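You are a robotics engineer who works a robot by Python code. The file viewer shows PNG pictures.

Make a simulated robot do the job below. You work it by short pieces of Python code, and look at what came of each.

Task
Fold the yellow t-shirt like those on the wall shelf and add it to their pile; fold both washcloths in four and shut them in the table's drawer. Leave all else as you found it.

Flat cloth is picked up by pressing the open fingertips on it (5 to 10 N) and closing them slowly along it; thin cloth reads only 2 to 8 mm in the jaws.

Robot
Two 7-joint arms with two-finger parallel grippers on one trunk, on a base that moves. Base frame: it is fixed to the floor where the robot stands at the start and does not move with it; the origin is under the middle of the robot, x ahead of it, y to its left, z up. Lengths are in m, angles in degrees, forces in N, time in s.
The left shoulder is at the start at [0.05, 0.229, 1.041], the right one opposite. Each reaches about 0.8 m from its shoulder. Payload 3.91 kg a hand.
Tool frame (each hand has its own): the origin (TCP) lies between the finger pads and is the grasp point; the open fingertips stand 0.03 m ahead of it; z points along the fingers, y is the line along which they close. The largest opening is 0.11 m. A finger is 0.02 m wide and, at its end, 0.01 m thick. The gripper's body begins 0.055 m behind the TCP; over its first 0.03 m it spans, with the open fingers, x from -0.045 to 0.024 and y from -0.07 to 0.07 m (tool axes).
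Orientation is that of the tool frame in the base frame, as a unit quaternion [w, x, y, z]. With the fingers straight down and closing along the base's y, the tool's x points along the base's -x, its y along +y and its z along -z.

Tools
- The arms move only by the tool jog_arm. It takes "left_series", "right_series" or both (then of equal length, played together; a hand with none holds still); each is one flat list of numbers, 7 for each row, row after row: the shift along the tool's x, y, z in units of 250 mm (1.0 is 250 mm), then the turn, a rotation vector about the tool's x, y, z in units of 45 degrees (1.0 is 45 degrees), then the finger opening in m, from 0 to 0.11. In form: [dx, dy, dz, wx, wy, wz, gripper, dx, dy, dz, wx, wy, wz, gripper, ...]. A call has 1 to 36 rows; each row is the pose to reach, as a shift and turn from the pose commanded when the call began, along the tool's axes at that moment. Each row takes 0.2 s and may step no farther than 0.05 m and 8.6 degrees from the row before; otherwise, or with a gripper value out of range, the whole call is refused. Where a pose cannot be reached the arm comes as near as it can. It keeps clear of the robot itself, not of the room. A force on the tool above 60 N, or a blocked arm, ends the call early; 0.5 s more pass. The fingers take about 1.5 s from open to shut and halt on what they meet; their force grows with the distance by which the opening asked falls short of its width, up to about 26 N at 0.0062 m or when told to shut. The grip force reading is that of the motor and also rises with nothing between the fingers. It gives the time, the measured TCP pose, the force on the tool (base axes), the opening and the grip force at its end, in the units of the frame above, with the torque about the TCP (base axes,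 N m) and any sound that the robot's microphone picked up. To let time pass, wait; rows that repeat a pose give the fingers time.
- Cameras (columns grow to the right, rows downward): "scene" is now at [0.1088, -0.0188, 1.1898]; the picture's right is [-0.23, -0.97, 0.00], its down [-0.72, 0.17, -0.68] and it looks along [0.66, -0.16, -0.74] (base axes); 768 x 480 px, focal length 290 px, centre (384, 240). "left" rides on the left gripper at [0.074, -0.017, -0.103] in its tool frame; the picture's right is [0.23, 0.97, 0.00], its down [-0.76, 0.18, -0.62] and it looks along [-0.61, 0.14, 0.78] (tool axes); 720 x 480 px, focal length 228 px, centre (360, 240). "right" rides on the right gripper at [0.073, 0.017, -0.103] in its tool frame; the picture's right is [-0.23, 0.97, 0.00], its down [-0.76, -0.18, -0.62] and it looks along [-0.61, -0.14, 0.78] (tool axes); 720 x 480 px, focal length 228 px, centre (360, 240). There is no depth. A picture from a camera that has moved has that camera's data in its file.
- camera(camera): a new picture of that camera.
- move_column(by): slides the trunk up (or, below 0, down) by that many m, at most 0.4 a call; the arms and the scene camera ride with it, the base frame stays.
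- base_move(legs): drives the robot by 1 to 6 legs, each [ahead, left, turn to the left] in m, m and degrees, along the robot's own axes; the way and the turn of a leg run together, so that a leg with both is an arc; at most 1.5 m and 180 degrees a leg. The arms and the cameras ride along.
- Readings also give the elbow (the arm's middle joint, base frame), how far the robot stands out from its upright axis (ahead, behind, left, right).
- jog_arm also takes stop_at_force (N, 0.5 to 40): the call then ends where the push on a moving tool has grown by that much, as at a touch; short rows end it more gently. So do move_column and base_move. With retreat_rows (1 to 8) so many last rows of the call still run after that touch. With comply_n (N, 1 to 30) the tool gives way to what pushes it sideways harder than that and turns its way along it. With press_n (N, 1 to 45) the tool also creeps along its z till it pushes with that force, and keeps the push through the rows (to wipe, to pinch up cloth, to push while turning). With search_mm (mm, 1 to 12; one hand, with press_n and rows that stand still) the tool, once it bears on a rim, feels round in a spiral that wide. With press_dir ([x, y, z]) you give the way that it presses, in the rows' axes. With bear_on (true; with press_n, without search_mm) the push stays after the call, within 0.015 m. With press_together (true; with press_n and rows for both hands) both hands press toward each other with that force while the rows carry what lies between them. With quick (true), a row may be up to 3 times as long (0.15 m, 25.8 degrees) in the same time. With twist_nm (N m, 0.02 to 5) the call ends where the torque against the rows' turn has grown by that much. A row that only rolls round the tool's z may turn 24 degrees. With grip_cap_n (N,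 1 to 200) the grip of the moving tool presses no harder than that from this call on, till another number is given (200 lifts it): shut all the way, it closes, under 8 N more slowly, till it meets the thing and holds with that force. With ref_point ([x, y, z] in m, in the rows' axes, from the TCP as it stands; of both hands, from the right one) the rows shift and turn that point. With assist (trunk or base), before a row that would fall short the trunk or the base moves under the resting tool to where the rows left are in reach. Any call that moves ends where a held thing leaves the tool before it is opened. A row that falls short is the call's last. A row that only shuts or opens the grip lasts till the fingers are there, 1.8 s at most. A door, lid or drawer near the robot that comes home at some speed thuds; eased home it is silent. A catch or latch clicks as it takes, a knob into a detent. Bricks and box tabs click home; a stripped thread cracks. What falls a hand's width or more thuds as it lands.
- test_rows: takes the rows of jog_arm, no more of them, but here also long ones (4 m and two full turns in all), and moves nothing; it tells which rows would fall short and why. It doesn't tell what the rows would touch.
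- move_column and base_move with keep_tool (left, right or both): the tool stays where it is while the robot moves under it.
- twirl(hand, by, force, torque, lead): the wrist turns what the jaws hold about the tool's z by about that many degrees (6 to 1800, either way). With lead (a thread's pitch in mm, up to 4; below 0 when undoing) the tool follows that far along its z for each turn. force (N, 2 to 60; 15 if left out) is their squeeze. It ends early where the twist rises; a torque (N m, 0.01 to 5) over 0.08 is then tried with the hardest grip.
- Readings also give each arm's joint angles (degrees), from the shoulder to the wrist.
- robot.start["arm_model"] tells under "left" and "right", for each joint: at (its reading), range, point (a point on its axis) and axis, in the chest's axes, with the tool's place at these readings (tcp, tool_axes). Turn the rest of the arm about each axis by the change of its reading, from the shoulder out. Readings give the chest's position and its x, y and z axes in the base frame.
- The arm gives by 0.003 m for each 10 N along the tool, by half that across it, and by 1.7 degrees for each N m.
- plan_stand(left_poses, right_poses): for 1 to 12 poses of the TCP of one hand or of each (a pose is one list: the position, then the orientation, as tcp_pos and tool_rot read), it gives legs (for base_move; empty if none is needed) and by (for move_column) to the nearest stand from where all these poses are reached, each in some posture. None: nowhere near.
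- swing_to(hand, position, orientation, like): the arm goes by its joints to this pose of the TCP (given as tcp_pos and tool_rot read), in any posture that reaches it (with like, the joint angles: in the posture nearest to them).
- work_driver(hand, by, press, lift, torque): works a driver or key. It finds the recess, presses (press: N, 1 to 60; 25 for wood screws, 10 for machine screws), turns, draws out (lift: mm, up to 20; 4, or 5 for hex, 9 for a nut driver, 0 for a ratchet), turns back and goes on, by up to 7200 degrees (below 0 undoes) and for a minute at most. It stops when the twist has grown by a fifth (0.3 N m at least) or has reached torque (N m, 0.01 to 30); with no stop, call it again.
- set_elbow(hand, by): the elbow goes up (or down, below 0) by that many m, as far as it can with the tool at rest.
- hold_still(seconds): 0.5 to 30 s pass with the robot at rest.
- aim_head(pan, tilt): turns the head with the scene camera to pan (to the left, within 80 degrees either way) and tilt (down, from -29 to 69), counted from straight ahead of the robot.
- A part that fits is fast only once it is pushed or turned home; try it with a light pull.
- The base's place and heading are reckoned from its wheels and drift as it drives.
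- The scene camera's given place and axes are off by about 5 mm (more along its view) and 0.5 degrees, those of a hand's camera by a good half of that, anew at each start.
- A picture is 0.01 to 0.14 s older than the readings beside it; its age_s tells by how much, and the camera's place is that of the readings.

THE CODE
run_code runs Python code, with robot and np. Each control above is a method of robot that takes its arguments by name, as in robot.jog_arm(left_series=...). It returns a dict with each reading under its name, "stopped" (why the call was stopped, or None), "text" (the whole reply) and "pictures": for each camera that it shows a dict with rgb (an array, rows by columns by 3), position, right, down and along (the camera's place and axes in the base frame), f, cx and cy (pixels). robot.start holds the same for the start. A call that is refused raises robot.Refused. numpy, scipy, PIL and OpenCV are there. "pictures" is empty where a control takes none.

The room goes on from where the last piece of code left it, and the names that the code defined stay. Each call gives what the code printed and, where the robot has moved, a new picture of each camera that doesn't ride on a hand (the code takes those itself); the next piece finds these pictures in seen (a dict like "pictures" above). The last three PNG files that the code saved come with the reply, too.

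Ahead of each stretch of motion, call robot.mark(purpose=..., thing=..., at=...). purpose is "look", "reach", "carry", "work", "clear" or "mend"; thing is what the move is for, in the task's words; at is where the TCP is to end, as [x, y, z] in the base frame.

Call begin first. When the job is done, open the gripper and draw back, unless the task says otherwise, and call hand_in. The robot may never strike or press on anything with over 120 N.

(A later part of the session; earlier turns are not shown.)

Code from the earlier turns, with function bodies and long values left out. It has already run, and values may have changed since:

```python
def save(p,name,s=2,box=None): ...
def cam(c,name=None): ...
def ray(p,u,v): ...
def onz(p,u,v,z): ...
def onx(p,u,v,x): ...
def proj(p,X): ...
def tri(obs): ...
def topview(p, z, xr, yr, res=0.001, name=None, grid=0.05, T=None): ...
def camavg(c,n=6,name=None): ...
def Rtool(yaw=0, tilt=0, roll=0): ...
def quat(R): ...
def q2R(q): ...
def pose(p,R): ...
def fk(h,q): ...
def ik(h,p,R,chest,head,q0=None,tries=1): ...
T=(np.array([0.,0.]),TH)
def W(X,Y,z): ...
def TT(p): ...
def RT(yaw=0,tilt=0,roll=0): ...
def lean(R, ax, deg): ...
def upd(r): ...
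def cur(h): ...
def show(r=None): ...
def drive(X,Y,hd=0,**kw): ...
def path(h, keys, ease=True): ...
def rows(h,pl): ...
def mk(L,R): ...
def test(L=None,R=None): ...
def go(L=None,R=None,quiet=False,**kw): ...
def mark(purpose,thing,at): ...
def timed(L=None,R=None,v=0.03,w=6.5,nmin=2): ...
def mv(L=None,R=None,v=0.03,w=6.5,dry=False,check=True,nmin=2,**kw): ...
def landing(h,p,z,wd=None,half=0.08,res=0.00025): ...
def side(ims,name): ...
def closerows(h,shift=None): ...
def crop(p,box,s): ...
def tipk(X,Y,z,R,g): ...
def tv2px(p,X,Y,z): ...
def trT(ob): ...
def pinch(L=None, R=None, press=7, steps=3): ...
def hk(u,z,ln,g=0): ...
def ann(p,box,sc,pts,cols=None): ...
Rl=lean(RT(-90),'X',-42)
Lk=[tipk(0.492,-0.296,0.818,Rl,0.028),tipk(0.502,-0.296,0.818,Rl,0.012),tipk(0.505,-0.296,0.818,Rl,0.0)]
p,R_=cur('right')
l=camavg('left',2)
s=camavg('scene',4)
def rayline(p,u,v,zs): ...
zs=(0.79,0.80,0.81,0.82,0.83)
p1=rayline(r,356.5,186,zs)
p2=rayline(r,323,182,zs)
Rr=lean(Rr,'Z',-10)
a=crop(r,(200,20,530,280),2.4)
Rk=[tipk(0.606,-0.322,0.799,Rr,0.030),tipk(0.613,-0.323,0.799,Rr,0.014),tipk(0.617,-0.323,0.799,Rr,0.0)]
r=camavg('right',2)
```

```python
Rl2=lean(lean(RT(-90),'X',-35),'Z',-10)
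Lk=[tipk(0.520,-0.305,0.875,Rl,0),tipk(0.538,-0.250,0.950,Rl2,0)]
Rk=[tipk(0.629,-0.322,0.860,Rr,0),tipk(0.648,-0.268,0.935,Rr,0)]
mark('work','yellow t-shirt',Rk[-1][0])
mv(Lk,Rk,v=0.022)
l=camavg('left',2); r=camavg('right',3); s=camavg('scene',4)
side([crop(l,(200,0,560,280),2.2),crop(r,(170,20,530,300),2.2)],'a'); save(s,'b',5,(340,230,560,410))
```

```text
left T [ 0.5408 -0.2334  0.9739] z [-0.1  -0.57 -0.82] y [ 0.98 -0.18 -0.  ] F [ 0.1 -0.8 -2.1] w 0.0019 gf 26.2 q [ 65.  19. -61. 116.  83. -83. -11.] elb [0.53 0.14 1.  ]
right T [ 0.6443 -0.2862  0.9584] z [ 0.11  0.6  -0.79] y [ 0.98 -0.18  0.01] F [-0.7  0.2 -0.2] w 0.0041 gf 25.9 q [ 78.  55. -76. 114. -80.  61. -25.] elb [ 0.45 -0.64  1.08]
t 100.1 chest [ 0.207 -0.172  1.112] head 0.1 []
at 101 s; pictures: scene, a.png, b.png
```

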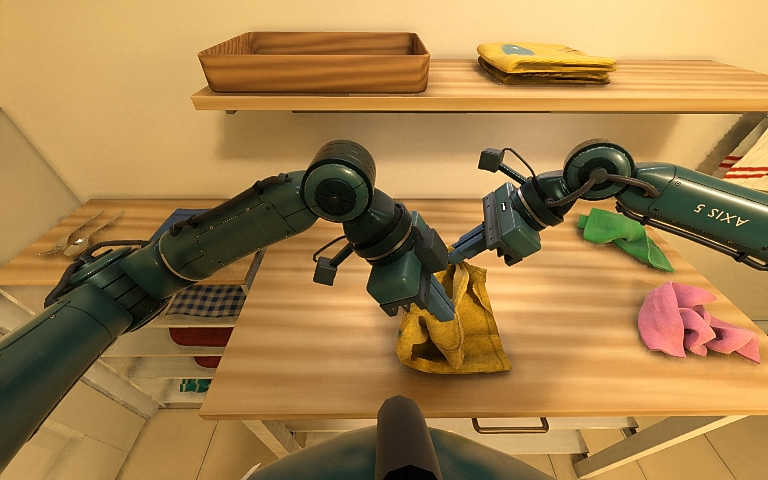

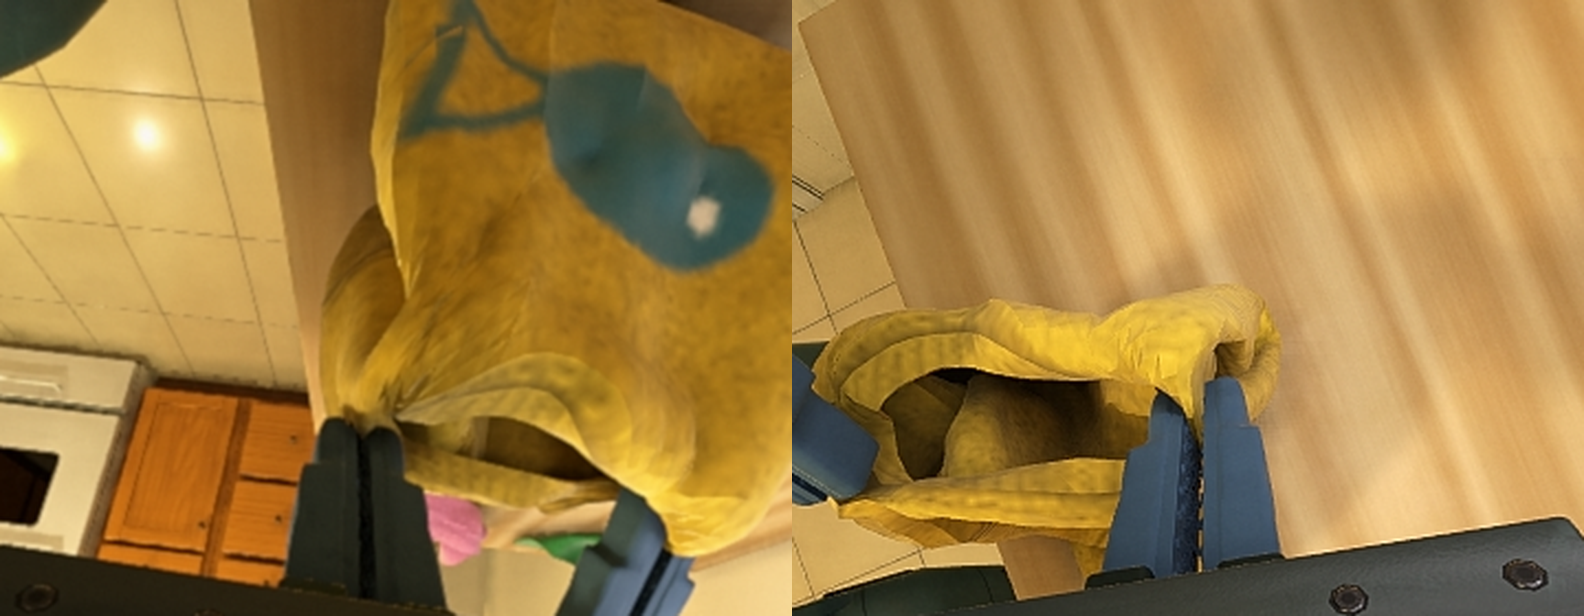

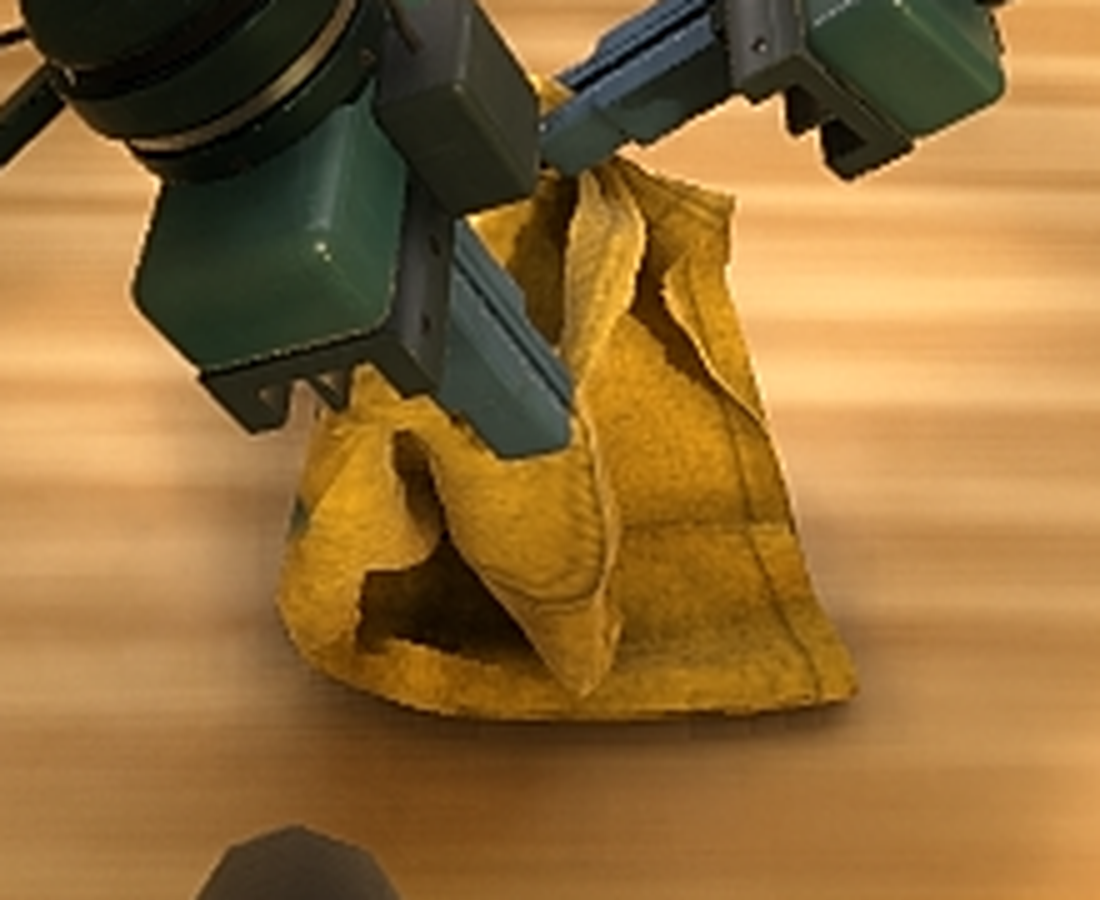

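```python
s=camavg('scene',10); l=camavg('left',4); r=camavg('right',4)
save(s,'a',9,(385,235,525,385)); save(l,'b',2); save(r,'c',4,(130,120,430,300))
```

```text
at 101 s; pictures: a.png, b.png, c.png
```

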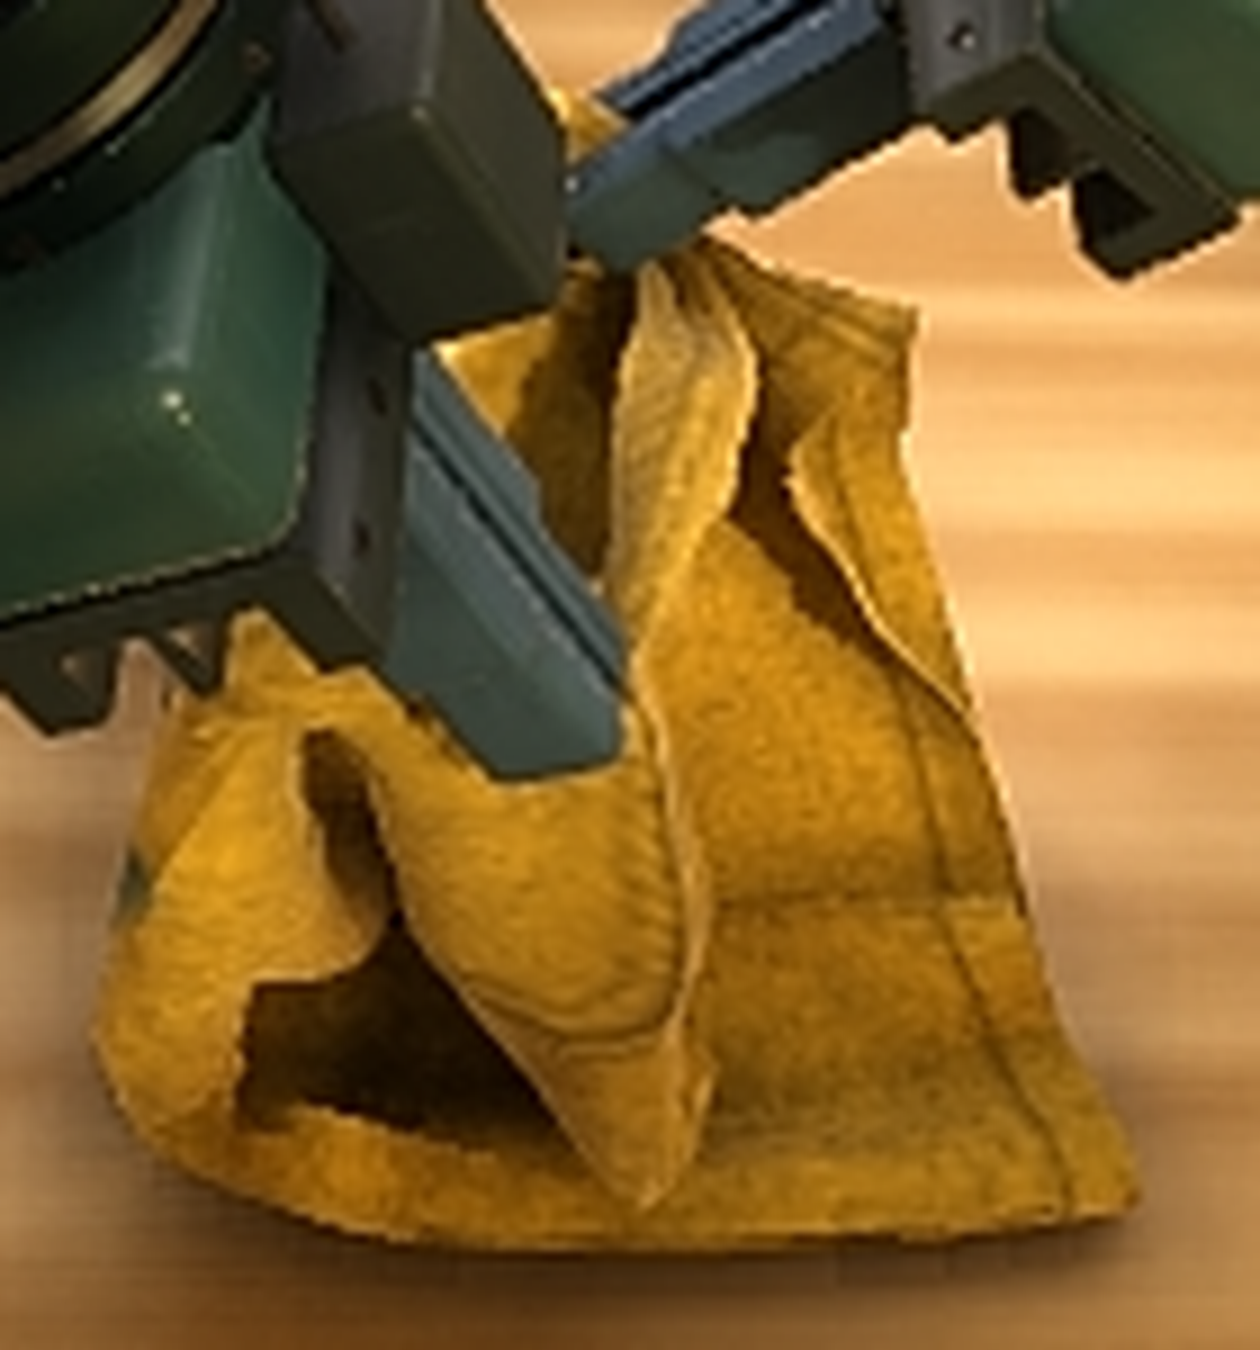

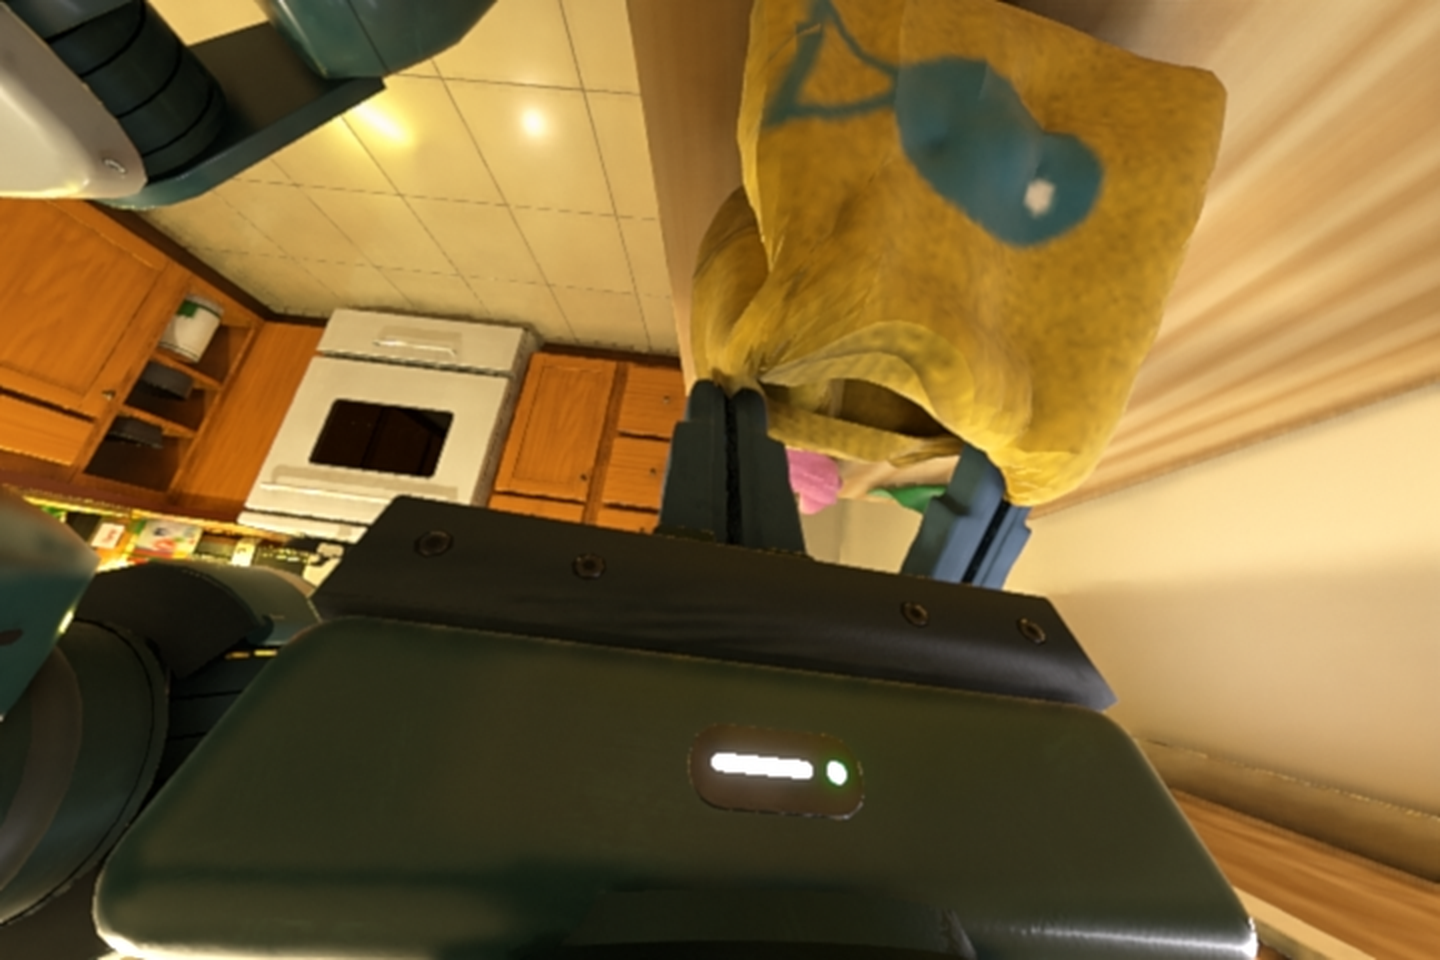

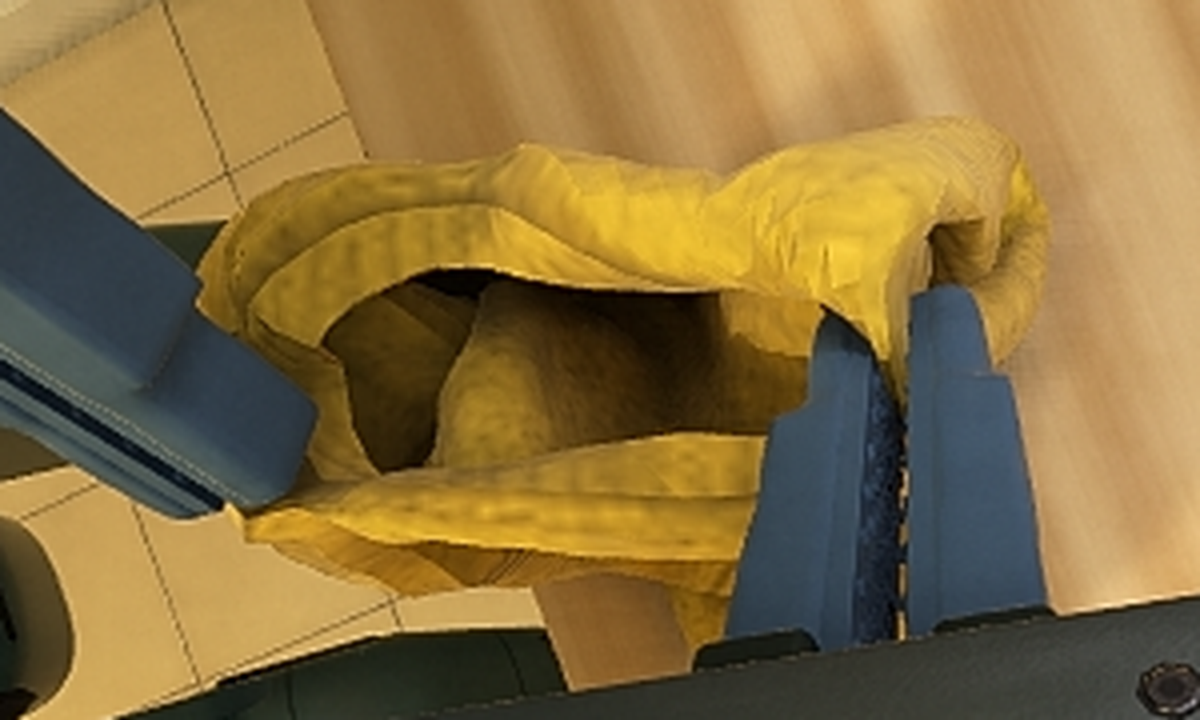

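```python
Lk=[tipk(0.522,-0.295,0.89,Rl2,0),tipk(0.512,-0.305,0.845,Rl2,0)]
Rk=[tipk(0.629,-0.315,0.860,Rr,0),tipk(0.617,-0.328,0.802,Rr,0)]
mark('mend','yellow t-shirt',Rk[-1][0])
mv(Lk,Rk,v=0.022)
Rk=[tipk(0.613,-0.328,0.803,Rr,0.02),tipk(0.610,-0.328,0.808,Rr,0.035)]
mv(None,Rk,v=0.008,nmin=3)
l=camavg('left',2); r=camavg('right',3); s=camavg('scene',4)
side([crop(l,(200,0,560,280),2.2),crop(r,(170,20,530,300),2.2)],'a'); save(s,'b',7,(370,270,535,410))
```

```text
left T [ 0.516  -0.2878  0.871 ] z [-0.09 -0.56 -0.82] y [ 0.99 -0.17  0.  ] F [ 0.7 -1.2 -2.3] w 0.0019 gf 25.4 q [ 56.  13. -74. 112.  67. -74. -10.] elb [0.51 0.11 0.95]
right T [ 0.6134 -0.3458  0.8264] z [ 0.1   0.61 -0.79] y [ 0.99 -0.17 -0.  ] F [-1.   0.6  0.7] w 0.0041 gf 25.9 q [ 60.  64. -81. 113. -84.  48. -42.] elb [ 0.39 -0.67  1.04]
t 103.5 chest [ 0.207 -0.172  1.112] head 0.1 []
left T [ 0.5157 -0.2878  0.8711] z [-0.09 -0.56 -0.82] y [ 0.99 -0.17  0.  ] F [-0.1 -0.8 -1.8] w 0.0019 gf 26.1 q [ 56.  13. -74. 112.  67. -74. -10.] elb [0.51 0.11 0.95]
right T [ 0.6075 -0.3463  0.8311] z [ 0.1   0.61 -0.79] y [ 0.98 -0.18 -0.  ] F [ 0.   0.1 -0.2] w 0.0353 gf 0.0 q [ 60.  66. -81. 115. -84.  48. -41.] elb [ 0.39 -0.68  1.04]
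t 105.0 chest [ 0.207 -0.172  1.112] head 0.1 []
at 105 s; pictures: scene, a.png, b.png
```

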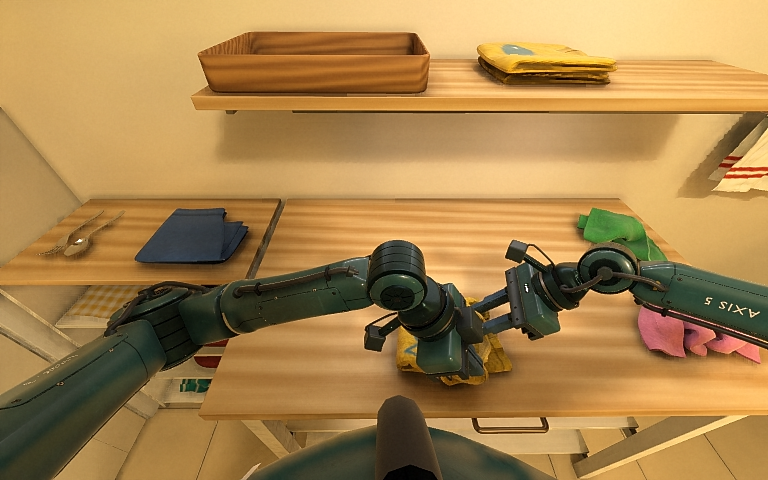

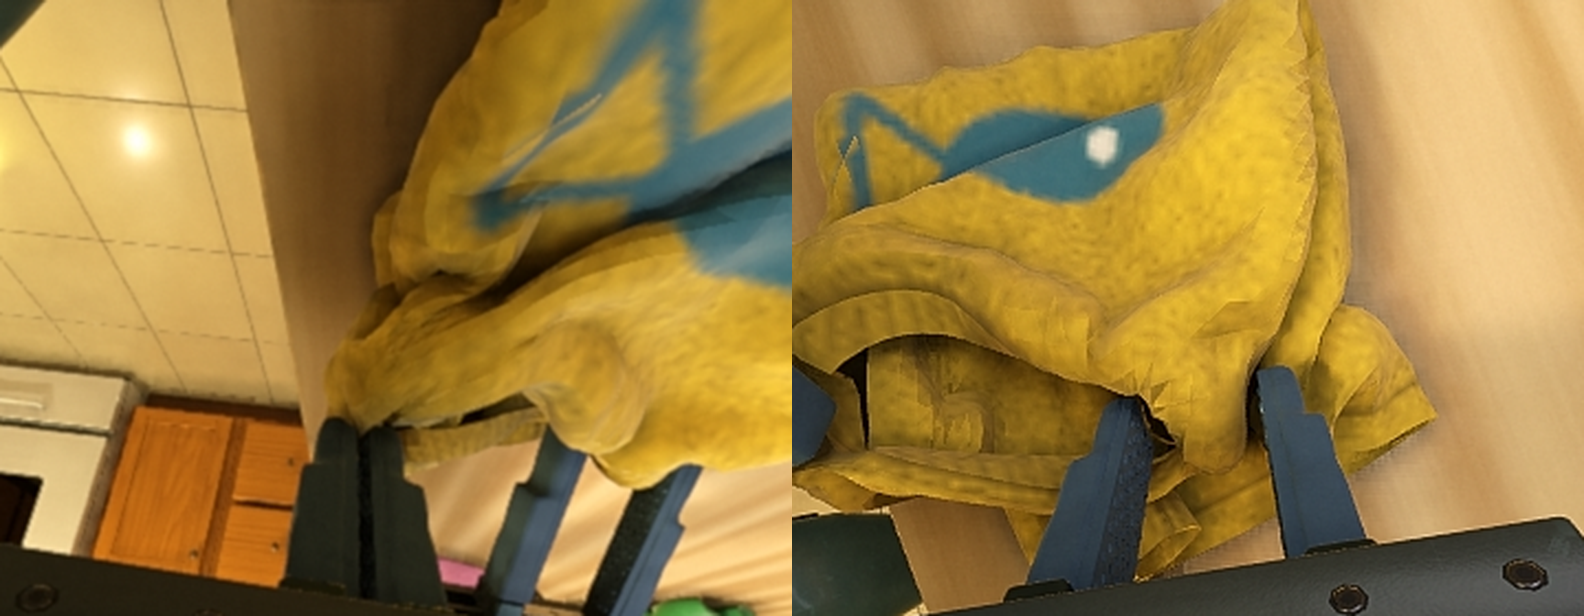

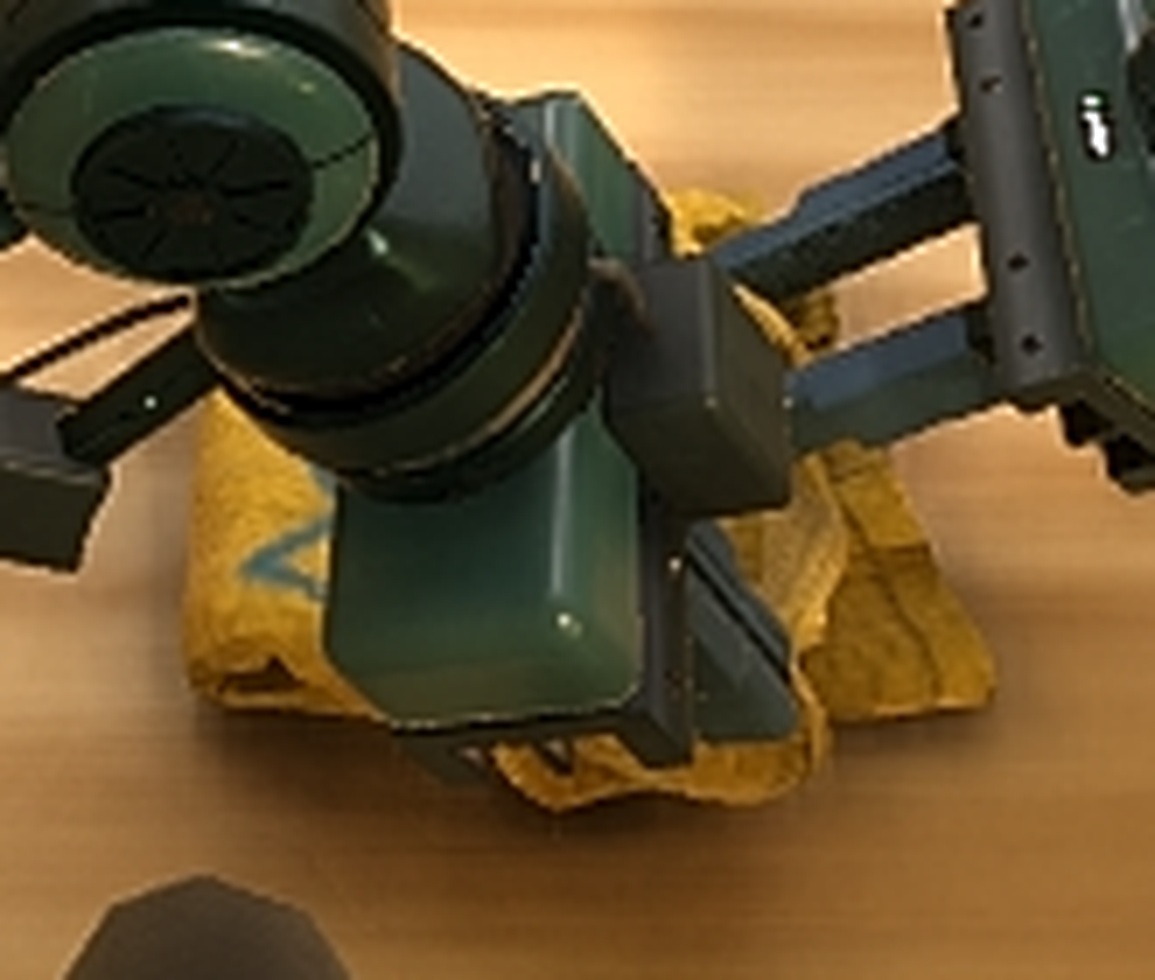

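```python
Rk=[tipk(0.614,-0.330,0.816,Rr,0.024),tipk(0.618,-0.331,0.818,Rr,0.012),tipk(0.619,-0.331,0.818,Rr,0.0)]
mv(None,Rk,v=0.008,nmin=3)
Lk=[tipk(0.520,-0.292,0.885,Rl2,0)]
Rk=[tipk(0.626,-0.315,0.870,Rr,0)]
mv(Lk,Rk,v=0.018)
l=camavg('left',2); r=camavg('right',3); s=camavg('scene',4)
side([crop(l,(200,0,560,280),2.2),crop(r,(170,20,530,300),2.2)],'a'); save(s,'b',7,(370,260,535,400))
```

```text
left T [ 0.5158 -0.2879  0.8711] z [-0.09 -0.56 -0.82] y [ 0.99 -0.17  0.  ] F [-0.  -0.9 -2. ] w 0.0019 gf 25.9 q [ 56.  13. -74. 112.  67. -74. -10.] elb [0.51 0.11 0.95]
right T [ 0.6154 -0.3491  0.8416] z [ 0.11  0.61 -0.79] y [ 0.98 -0.18 -0.  ] F [-0.2  0.4  0.1] w 0.0036 gf 25.9 q [ 62.  66. -80. 114. -82.  50. -42.] elb [ 0.39 -0.67  1.05]
t 107.8 chest [ 0.207 -0.172  1.112] head 0.1 []
left T [ 0.5227 -0.2755  0.9084] z [-0.1  -0.56 -0.82] y [ 0.98 -0.17  0.  ] F [ 0.2 -0.9 -2.1] w 0.0019 gf 26.2 q [ 59.  14. -70. 114.  72. -77. -10.] elb [0.52 0.11 0.96]
right T [ 0.6218 -0.3336  0.894 ] z [ 0.11  0.61 -0.79] y [ 0.98 -0.17  0.  ] F [-0.2  0.2 -0.1] w 0.0036 gf 25.9 q [ 68.  64. -78. 117. -81.  55. -35.] elb [ 0.4  -0.67  1.06]
t 110.0 chest [ 0.207 -0.172  1.113] head 0.1 []
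at 110 s; pictures: scene, a.png, b.png
```

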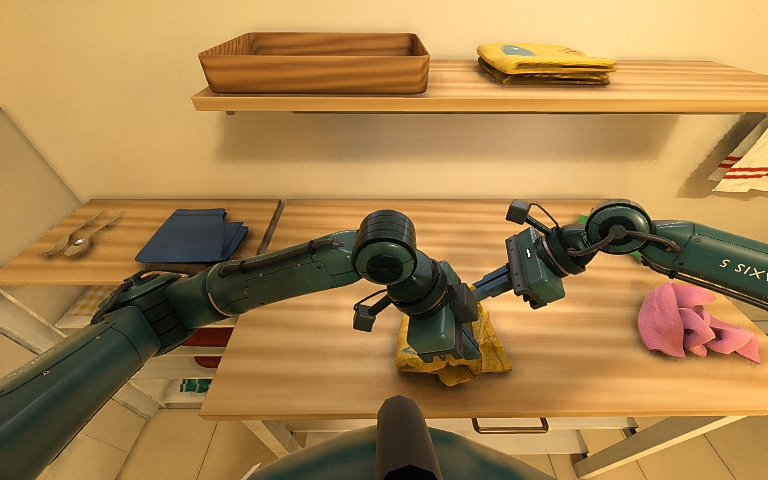

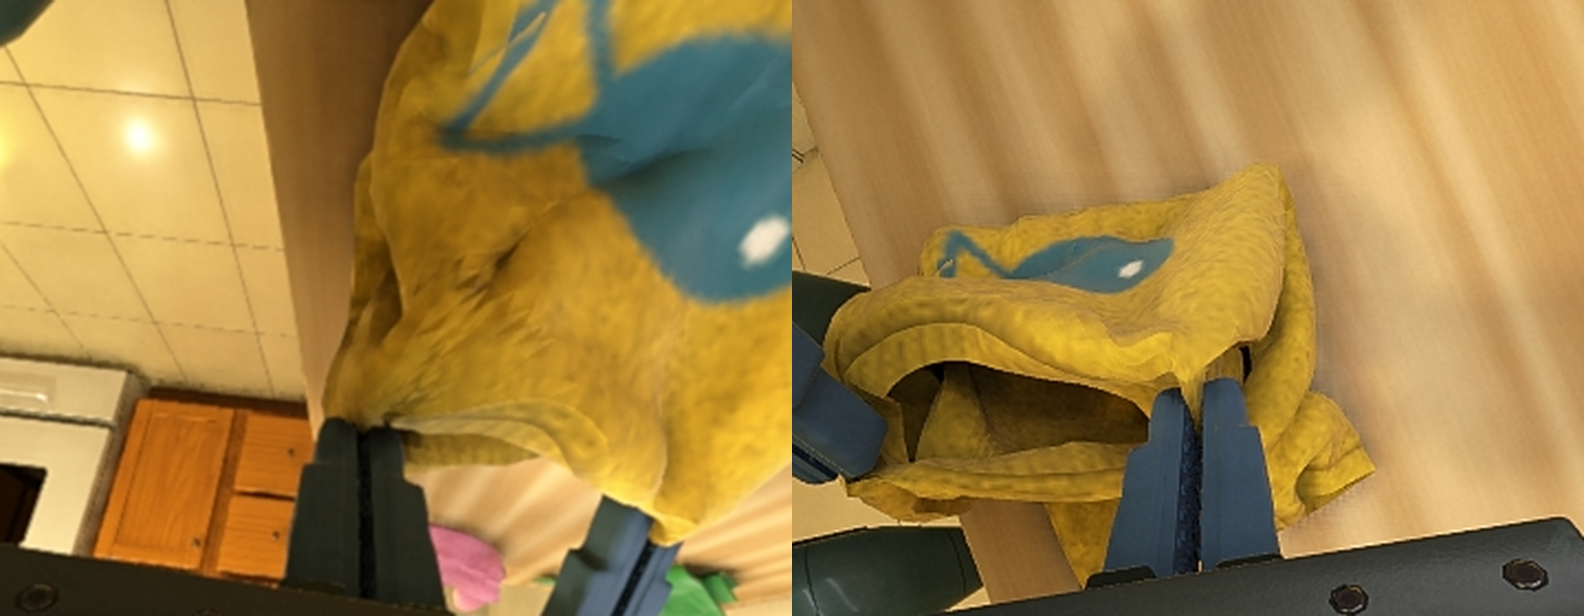

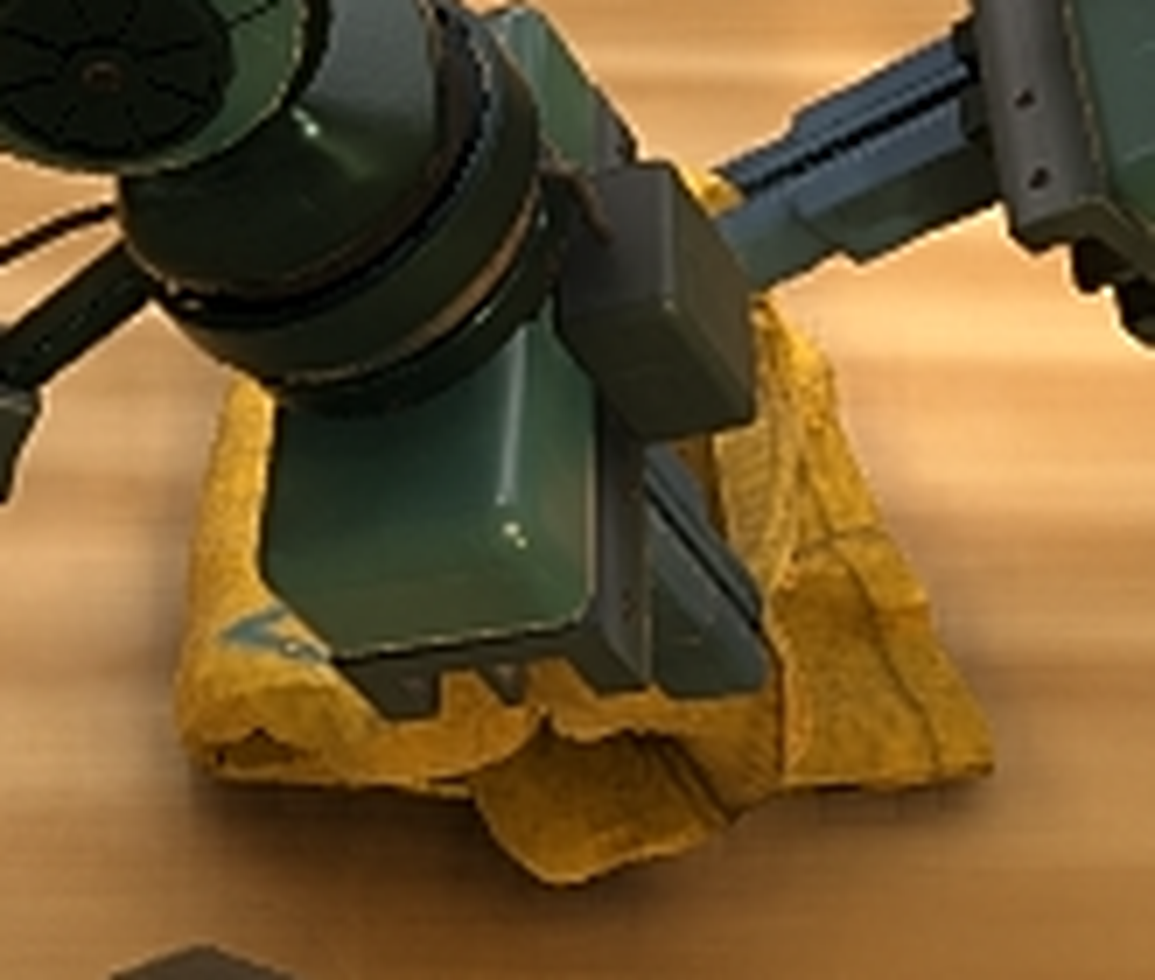

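```python
Rl3=lean(RT(-90),'X',-38); Rr3=lean(RT(-90),'X',33)
Lk=[tipk(0.535,-0.235,0.975,Rl2,0),tipk(0.545,-0.13,0.965,Rl3,0),tipk(0.548,-0.025,0.865,Rl3,0),tipk(0.548,0.025,0.80,Rl3,0)]
Rk=[tipk(0.644,-0.250,0.970,Rr,0),tipk(0.655,-0.138,0.962,Rr3,0),tipk(0.658,-0.030,0.863,Rr3,0),tipk(0.658,0.020,0.80,Rr3,0)]
mark('mend','yellow t-shirt',Rk[-1][0])
mv(Lk,Rk,v=0.028)
l=camavg('left',2); r=camavg('right',3); s=camavg('scene',4)
side([crop(l,(100,0,560,280),1.7),crop(r,(100,20,560,300),1.7)],'a'); topview(s,0.785,(0.44,0.80),(-0.44,0.12),0.0005,'b',0.05,T)
```

```text
left T [0.5484 0.0432 0.822 ] z [-0.   -0.61 -0.79] y [ 1. -0. -0.] F [ 0.3 -0.6 -2. ] w 0.0019 gf 26.1 q [ 25.  71. -44. 120.  98. -60. -59.] elb [0.32 0.35 1.02]
right T [0.6576 0.0043 0.8263] z [ 0.    0.55 -0.83] y [1. 0. 0.] F [-0.7 -0.2  1.1] w 0.0036 gf 26.6 q [ 72.  -0. -90.  72. -96.  53. -21.] elb [ 0.55 -0.38  1.02]
t 114.3 chest [ 0.207 -0.172  1.114] head 0.1 []
at 114 s; pictures: scene, a.png, b.png
```

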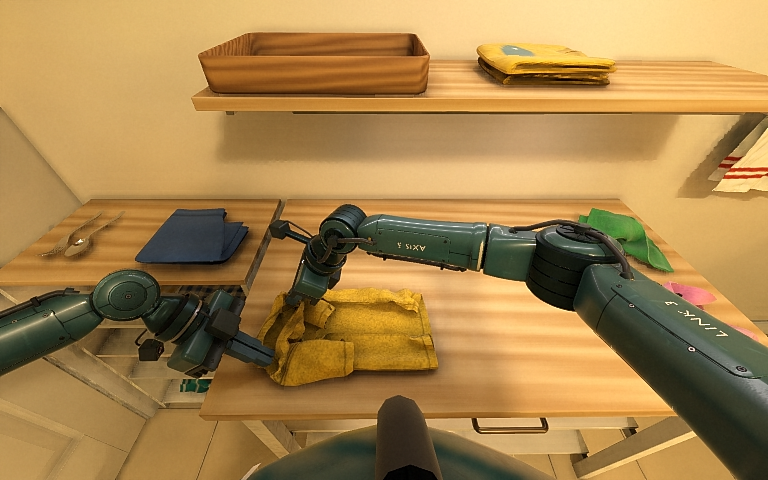

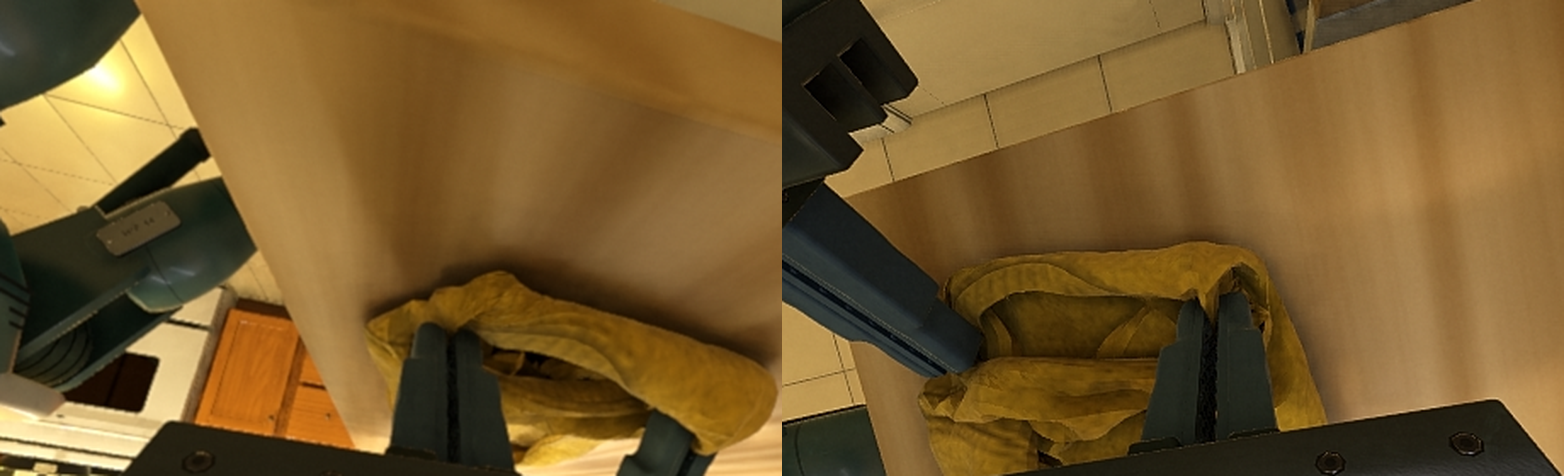

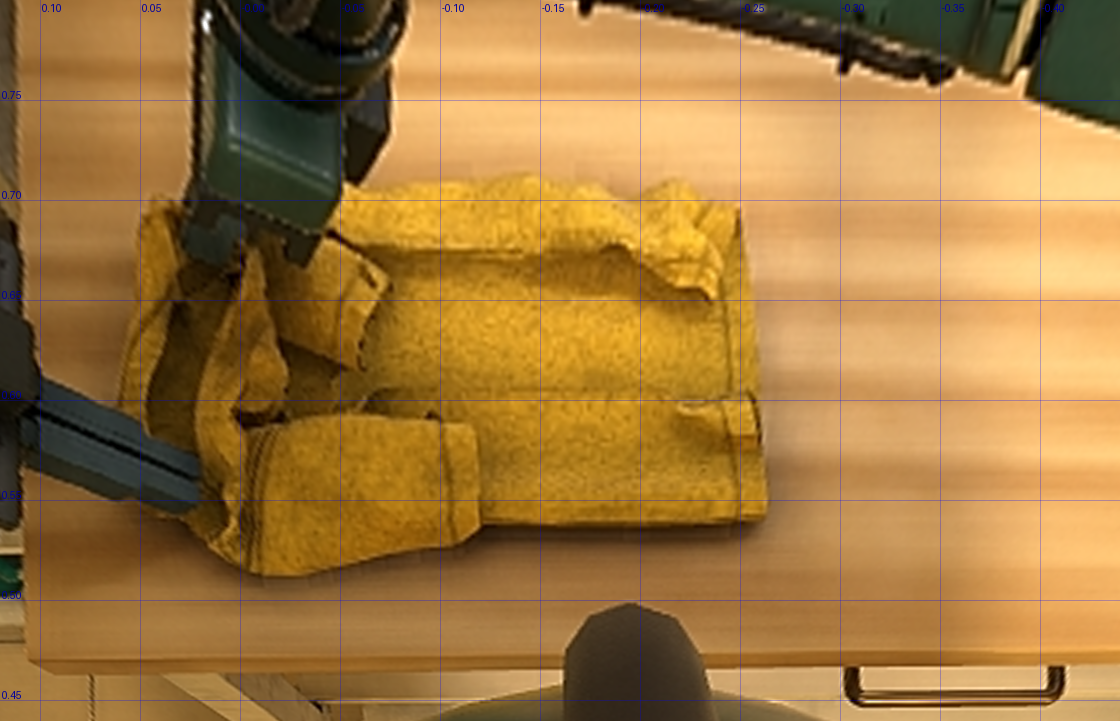

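```python
Rl4=lean(RT(-90),'X',-48); Rr4=lean(RT(-90),'X',26)
Lk=[tipk(0.548,0.035,0.885,Rl3,0),tipk(0.548,0.075,0.865,Rl4,0),tipk(0.548,0.112,0.80,Rl4,0)]
Rk=[tipk(0.658,0.028,0.885,Rr3,0),tipk(0.658,0.065,0.865,Rr4,0),tipk(0.658,0.100,0.80,Rr4,0)]
mv(Lk,Rk,v=0.016)
l=camavg('left',2); r=camavg('right',3); s=camavg('scene',4)
side([crop(l,(100,0,560,280),1.7),crop(r,(100,20,560,300),1.7)],'a'); topview(s,0.785,(0.44,0.80),(-0.36,0.2),0.0005,'b',0.05,T)
```

```text
left T [0.5482 0.1343 0.8203] z [-0.   -0.74 -0.67] y [ 1.   -0.   -0.01] F [ 1.  -1.6 -2.7] w 0.0019 gf 25.7 q [ 15.  82. -40. 105. 128. -60. -92.] elb [0.29 0.36 1.06]
right T [0.6583 0.0862 0.8272] z [-0.    0.43 -0.9 ] y [ 1.  0. -0.] F [-0.9  0.2  1.1] w 0.0036 gf 26.4 q [ 74. -23. -91.  44. -93.  60. -27.] elb [ 0.52 -0.26  1.04]
t 117.7 chest [ 0.207 -0.172  1.114] head 0.1 []
at 118 s; pictures: scene, a.png, b.png
```

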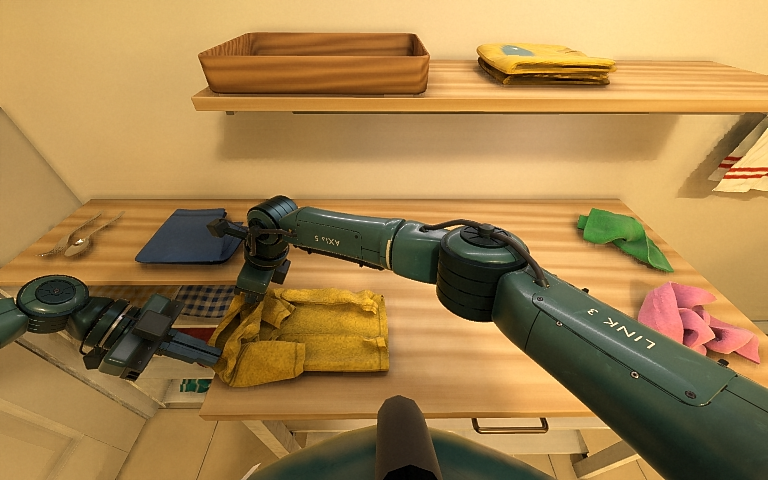

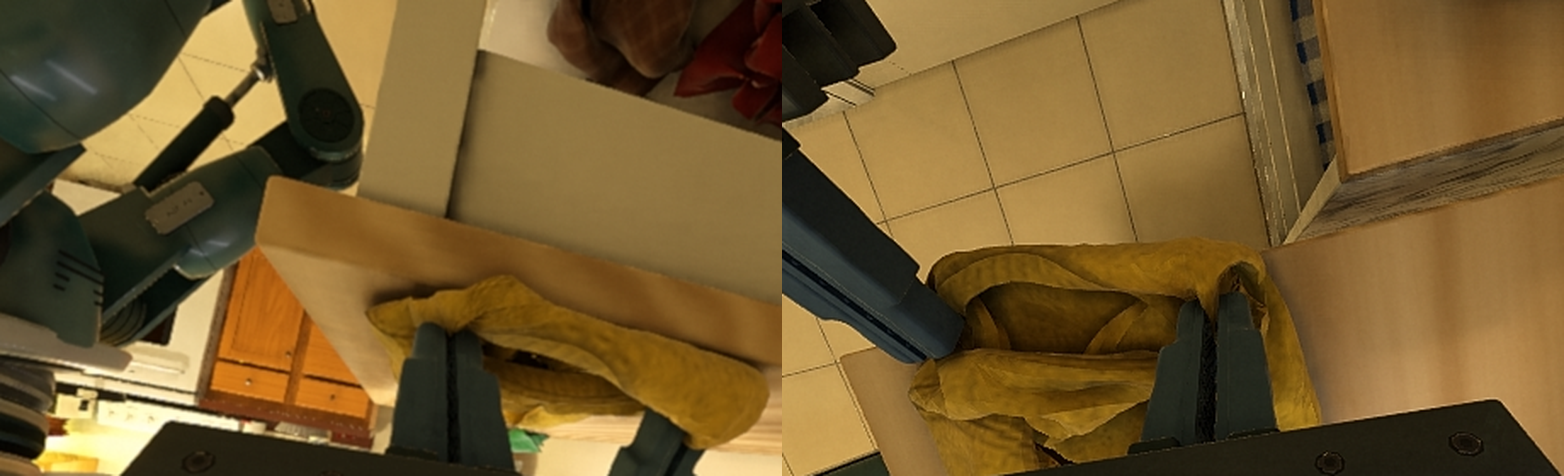

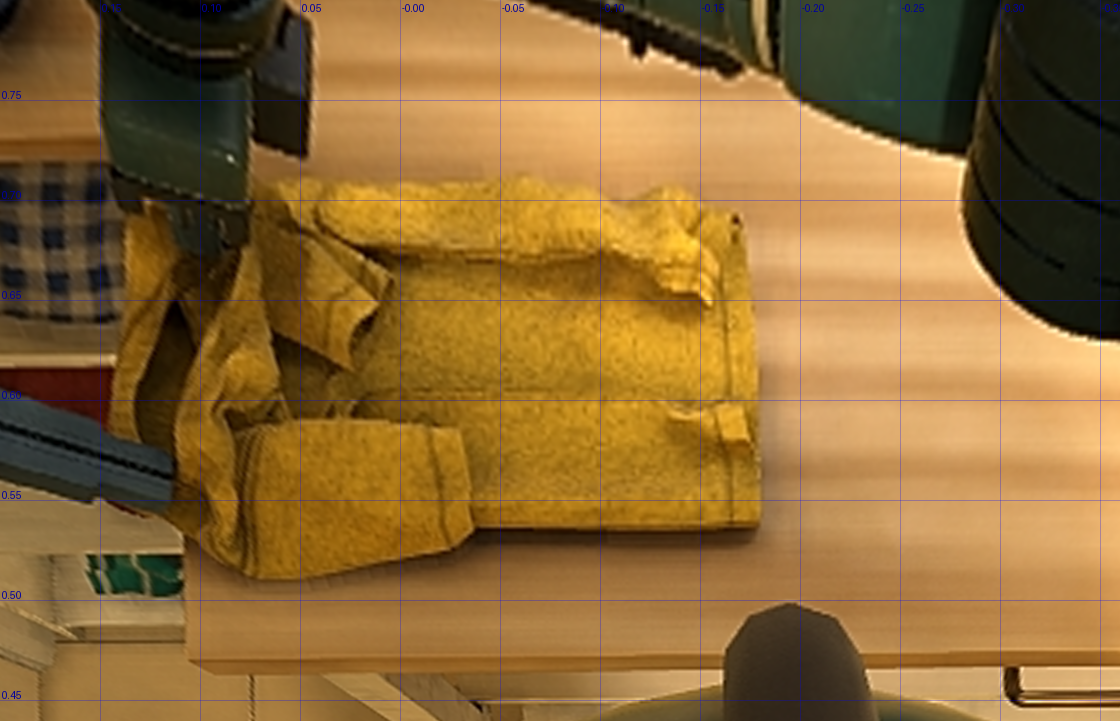

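```python
Rp=RT(-90)
Rk=[tipk(0.655,0.098,0.803,Rr4,0.022),tipk(0.65,0.07,0.85,Rr4,0.03),tipk(0.61,-0.08,0.85,lean(Rp,'X',8),0.06),tipk(0.592,-0.135,0.80,Rp,0.07)]
mark('mend','yellow t-shirt',Rk[-1][0])
mv(None,Rk,v=[0.01,0.02,0.035,0.02],nmin=3)
r=camavg('right',2); s=camavg('scene',4)
save(r,'a',1.5); topview(s,0.785,(0.44,0.80),(-0.36,0.2),0.0005,'b',0.05,T)
```

```text
left T [0.5482 0.1344 0.8205] z [-0.01 -0.74 -0.67] y [ 1.   -0.   -0.01] F [ 0.2 -1.2 -2.6] w 0.0019 gf 26.3 q [ 15.  82. -40. 106. 128. -60. -92.] elb [0.29 0.36 1.06]
right T [ 0.5921 -0.1351  0.8292] z [-0.  0. -1.] y [ 1. -0. -0.] F [-0.1  0.2  0.1] w 0.0708 gf 0.1 q [  85.    9. -101.   96.  -96.   78.   -1.] elb [ 0.56 -0.43  1.08]
t 121.4 chest [ 0.207 -0.172  1.114] head 0.1 []
at 121 s; pictures: scene, a.png, b.png
```

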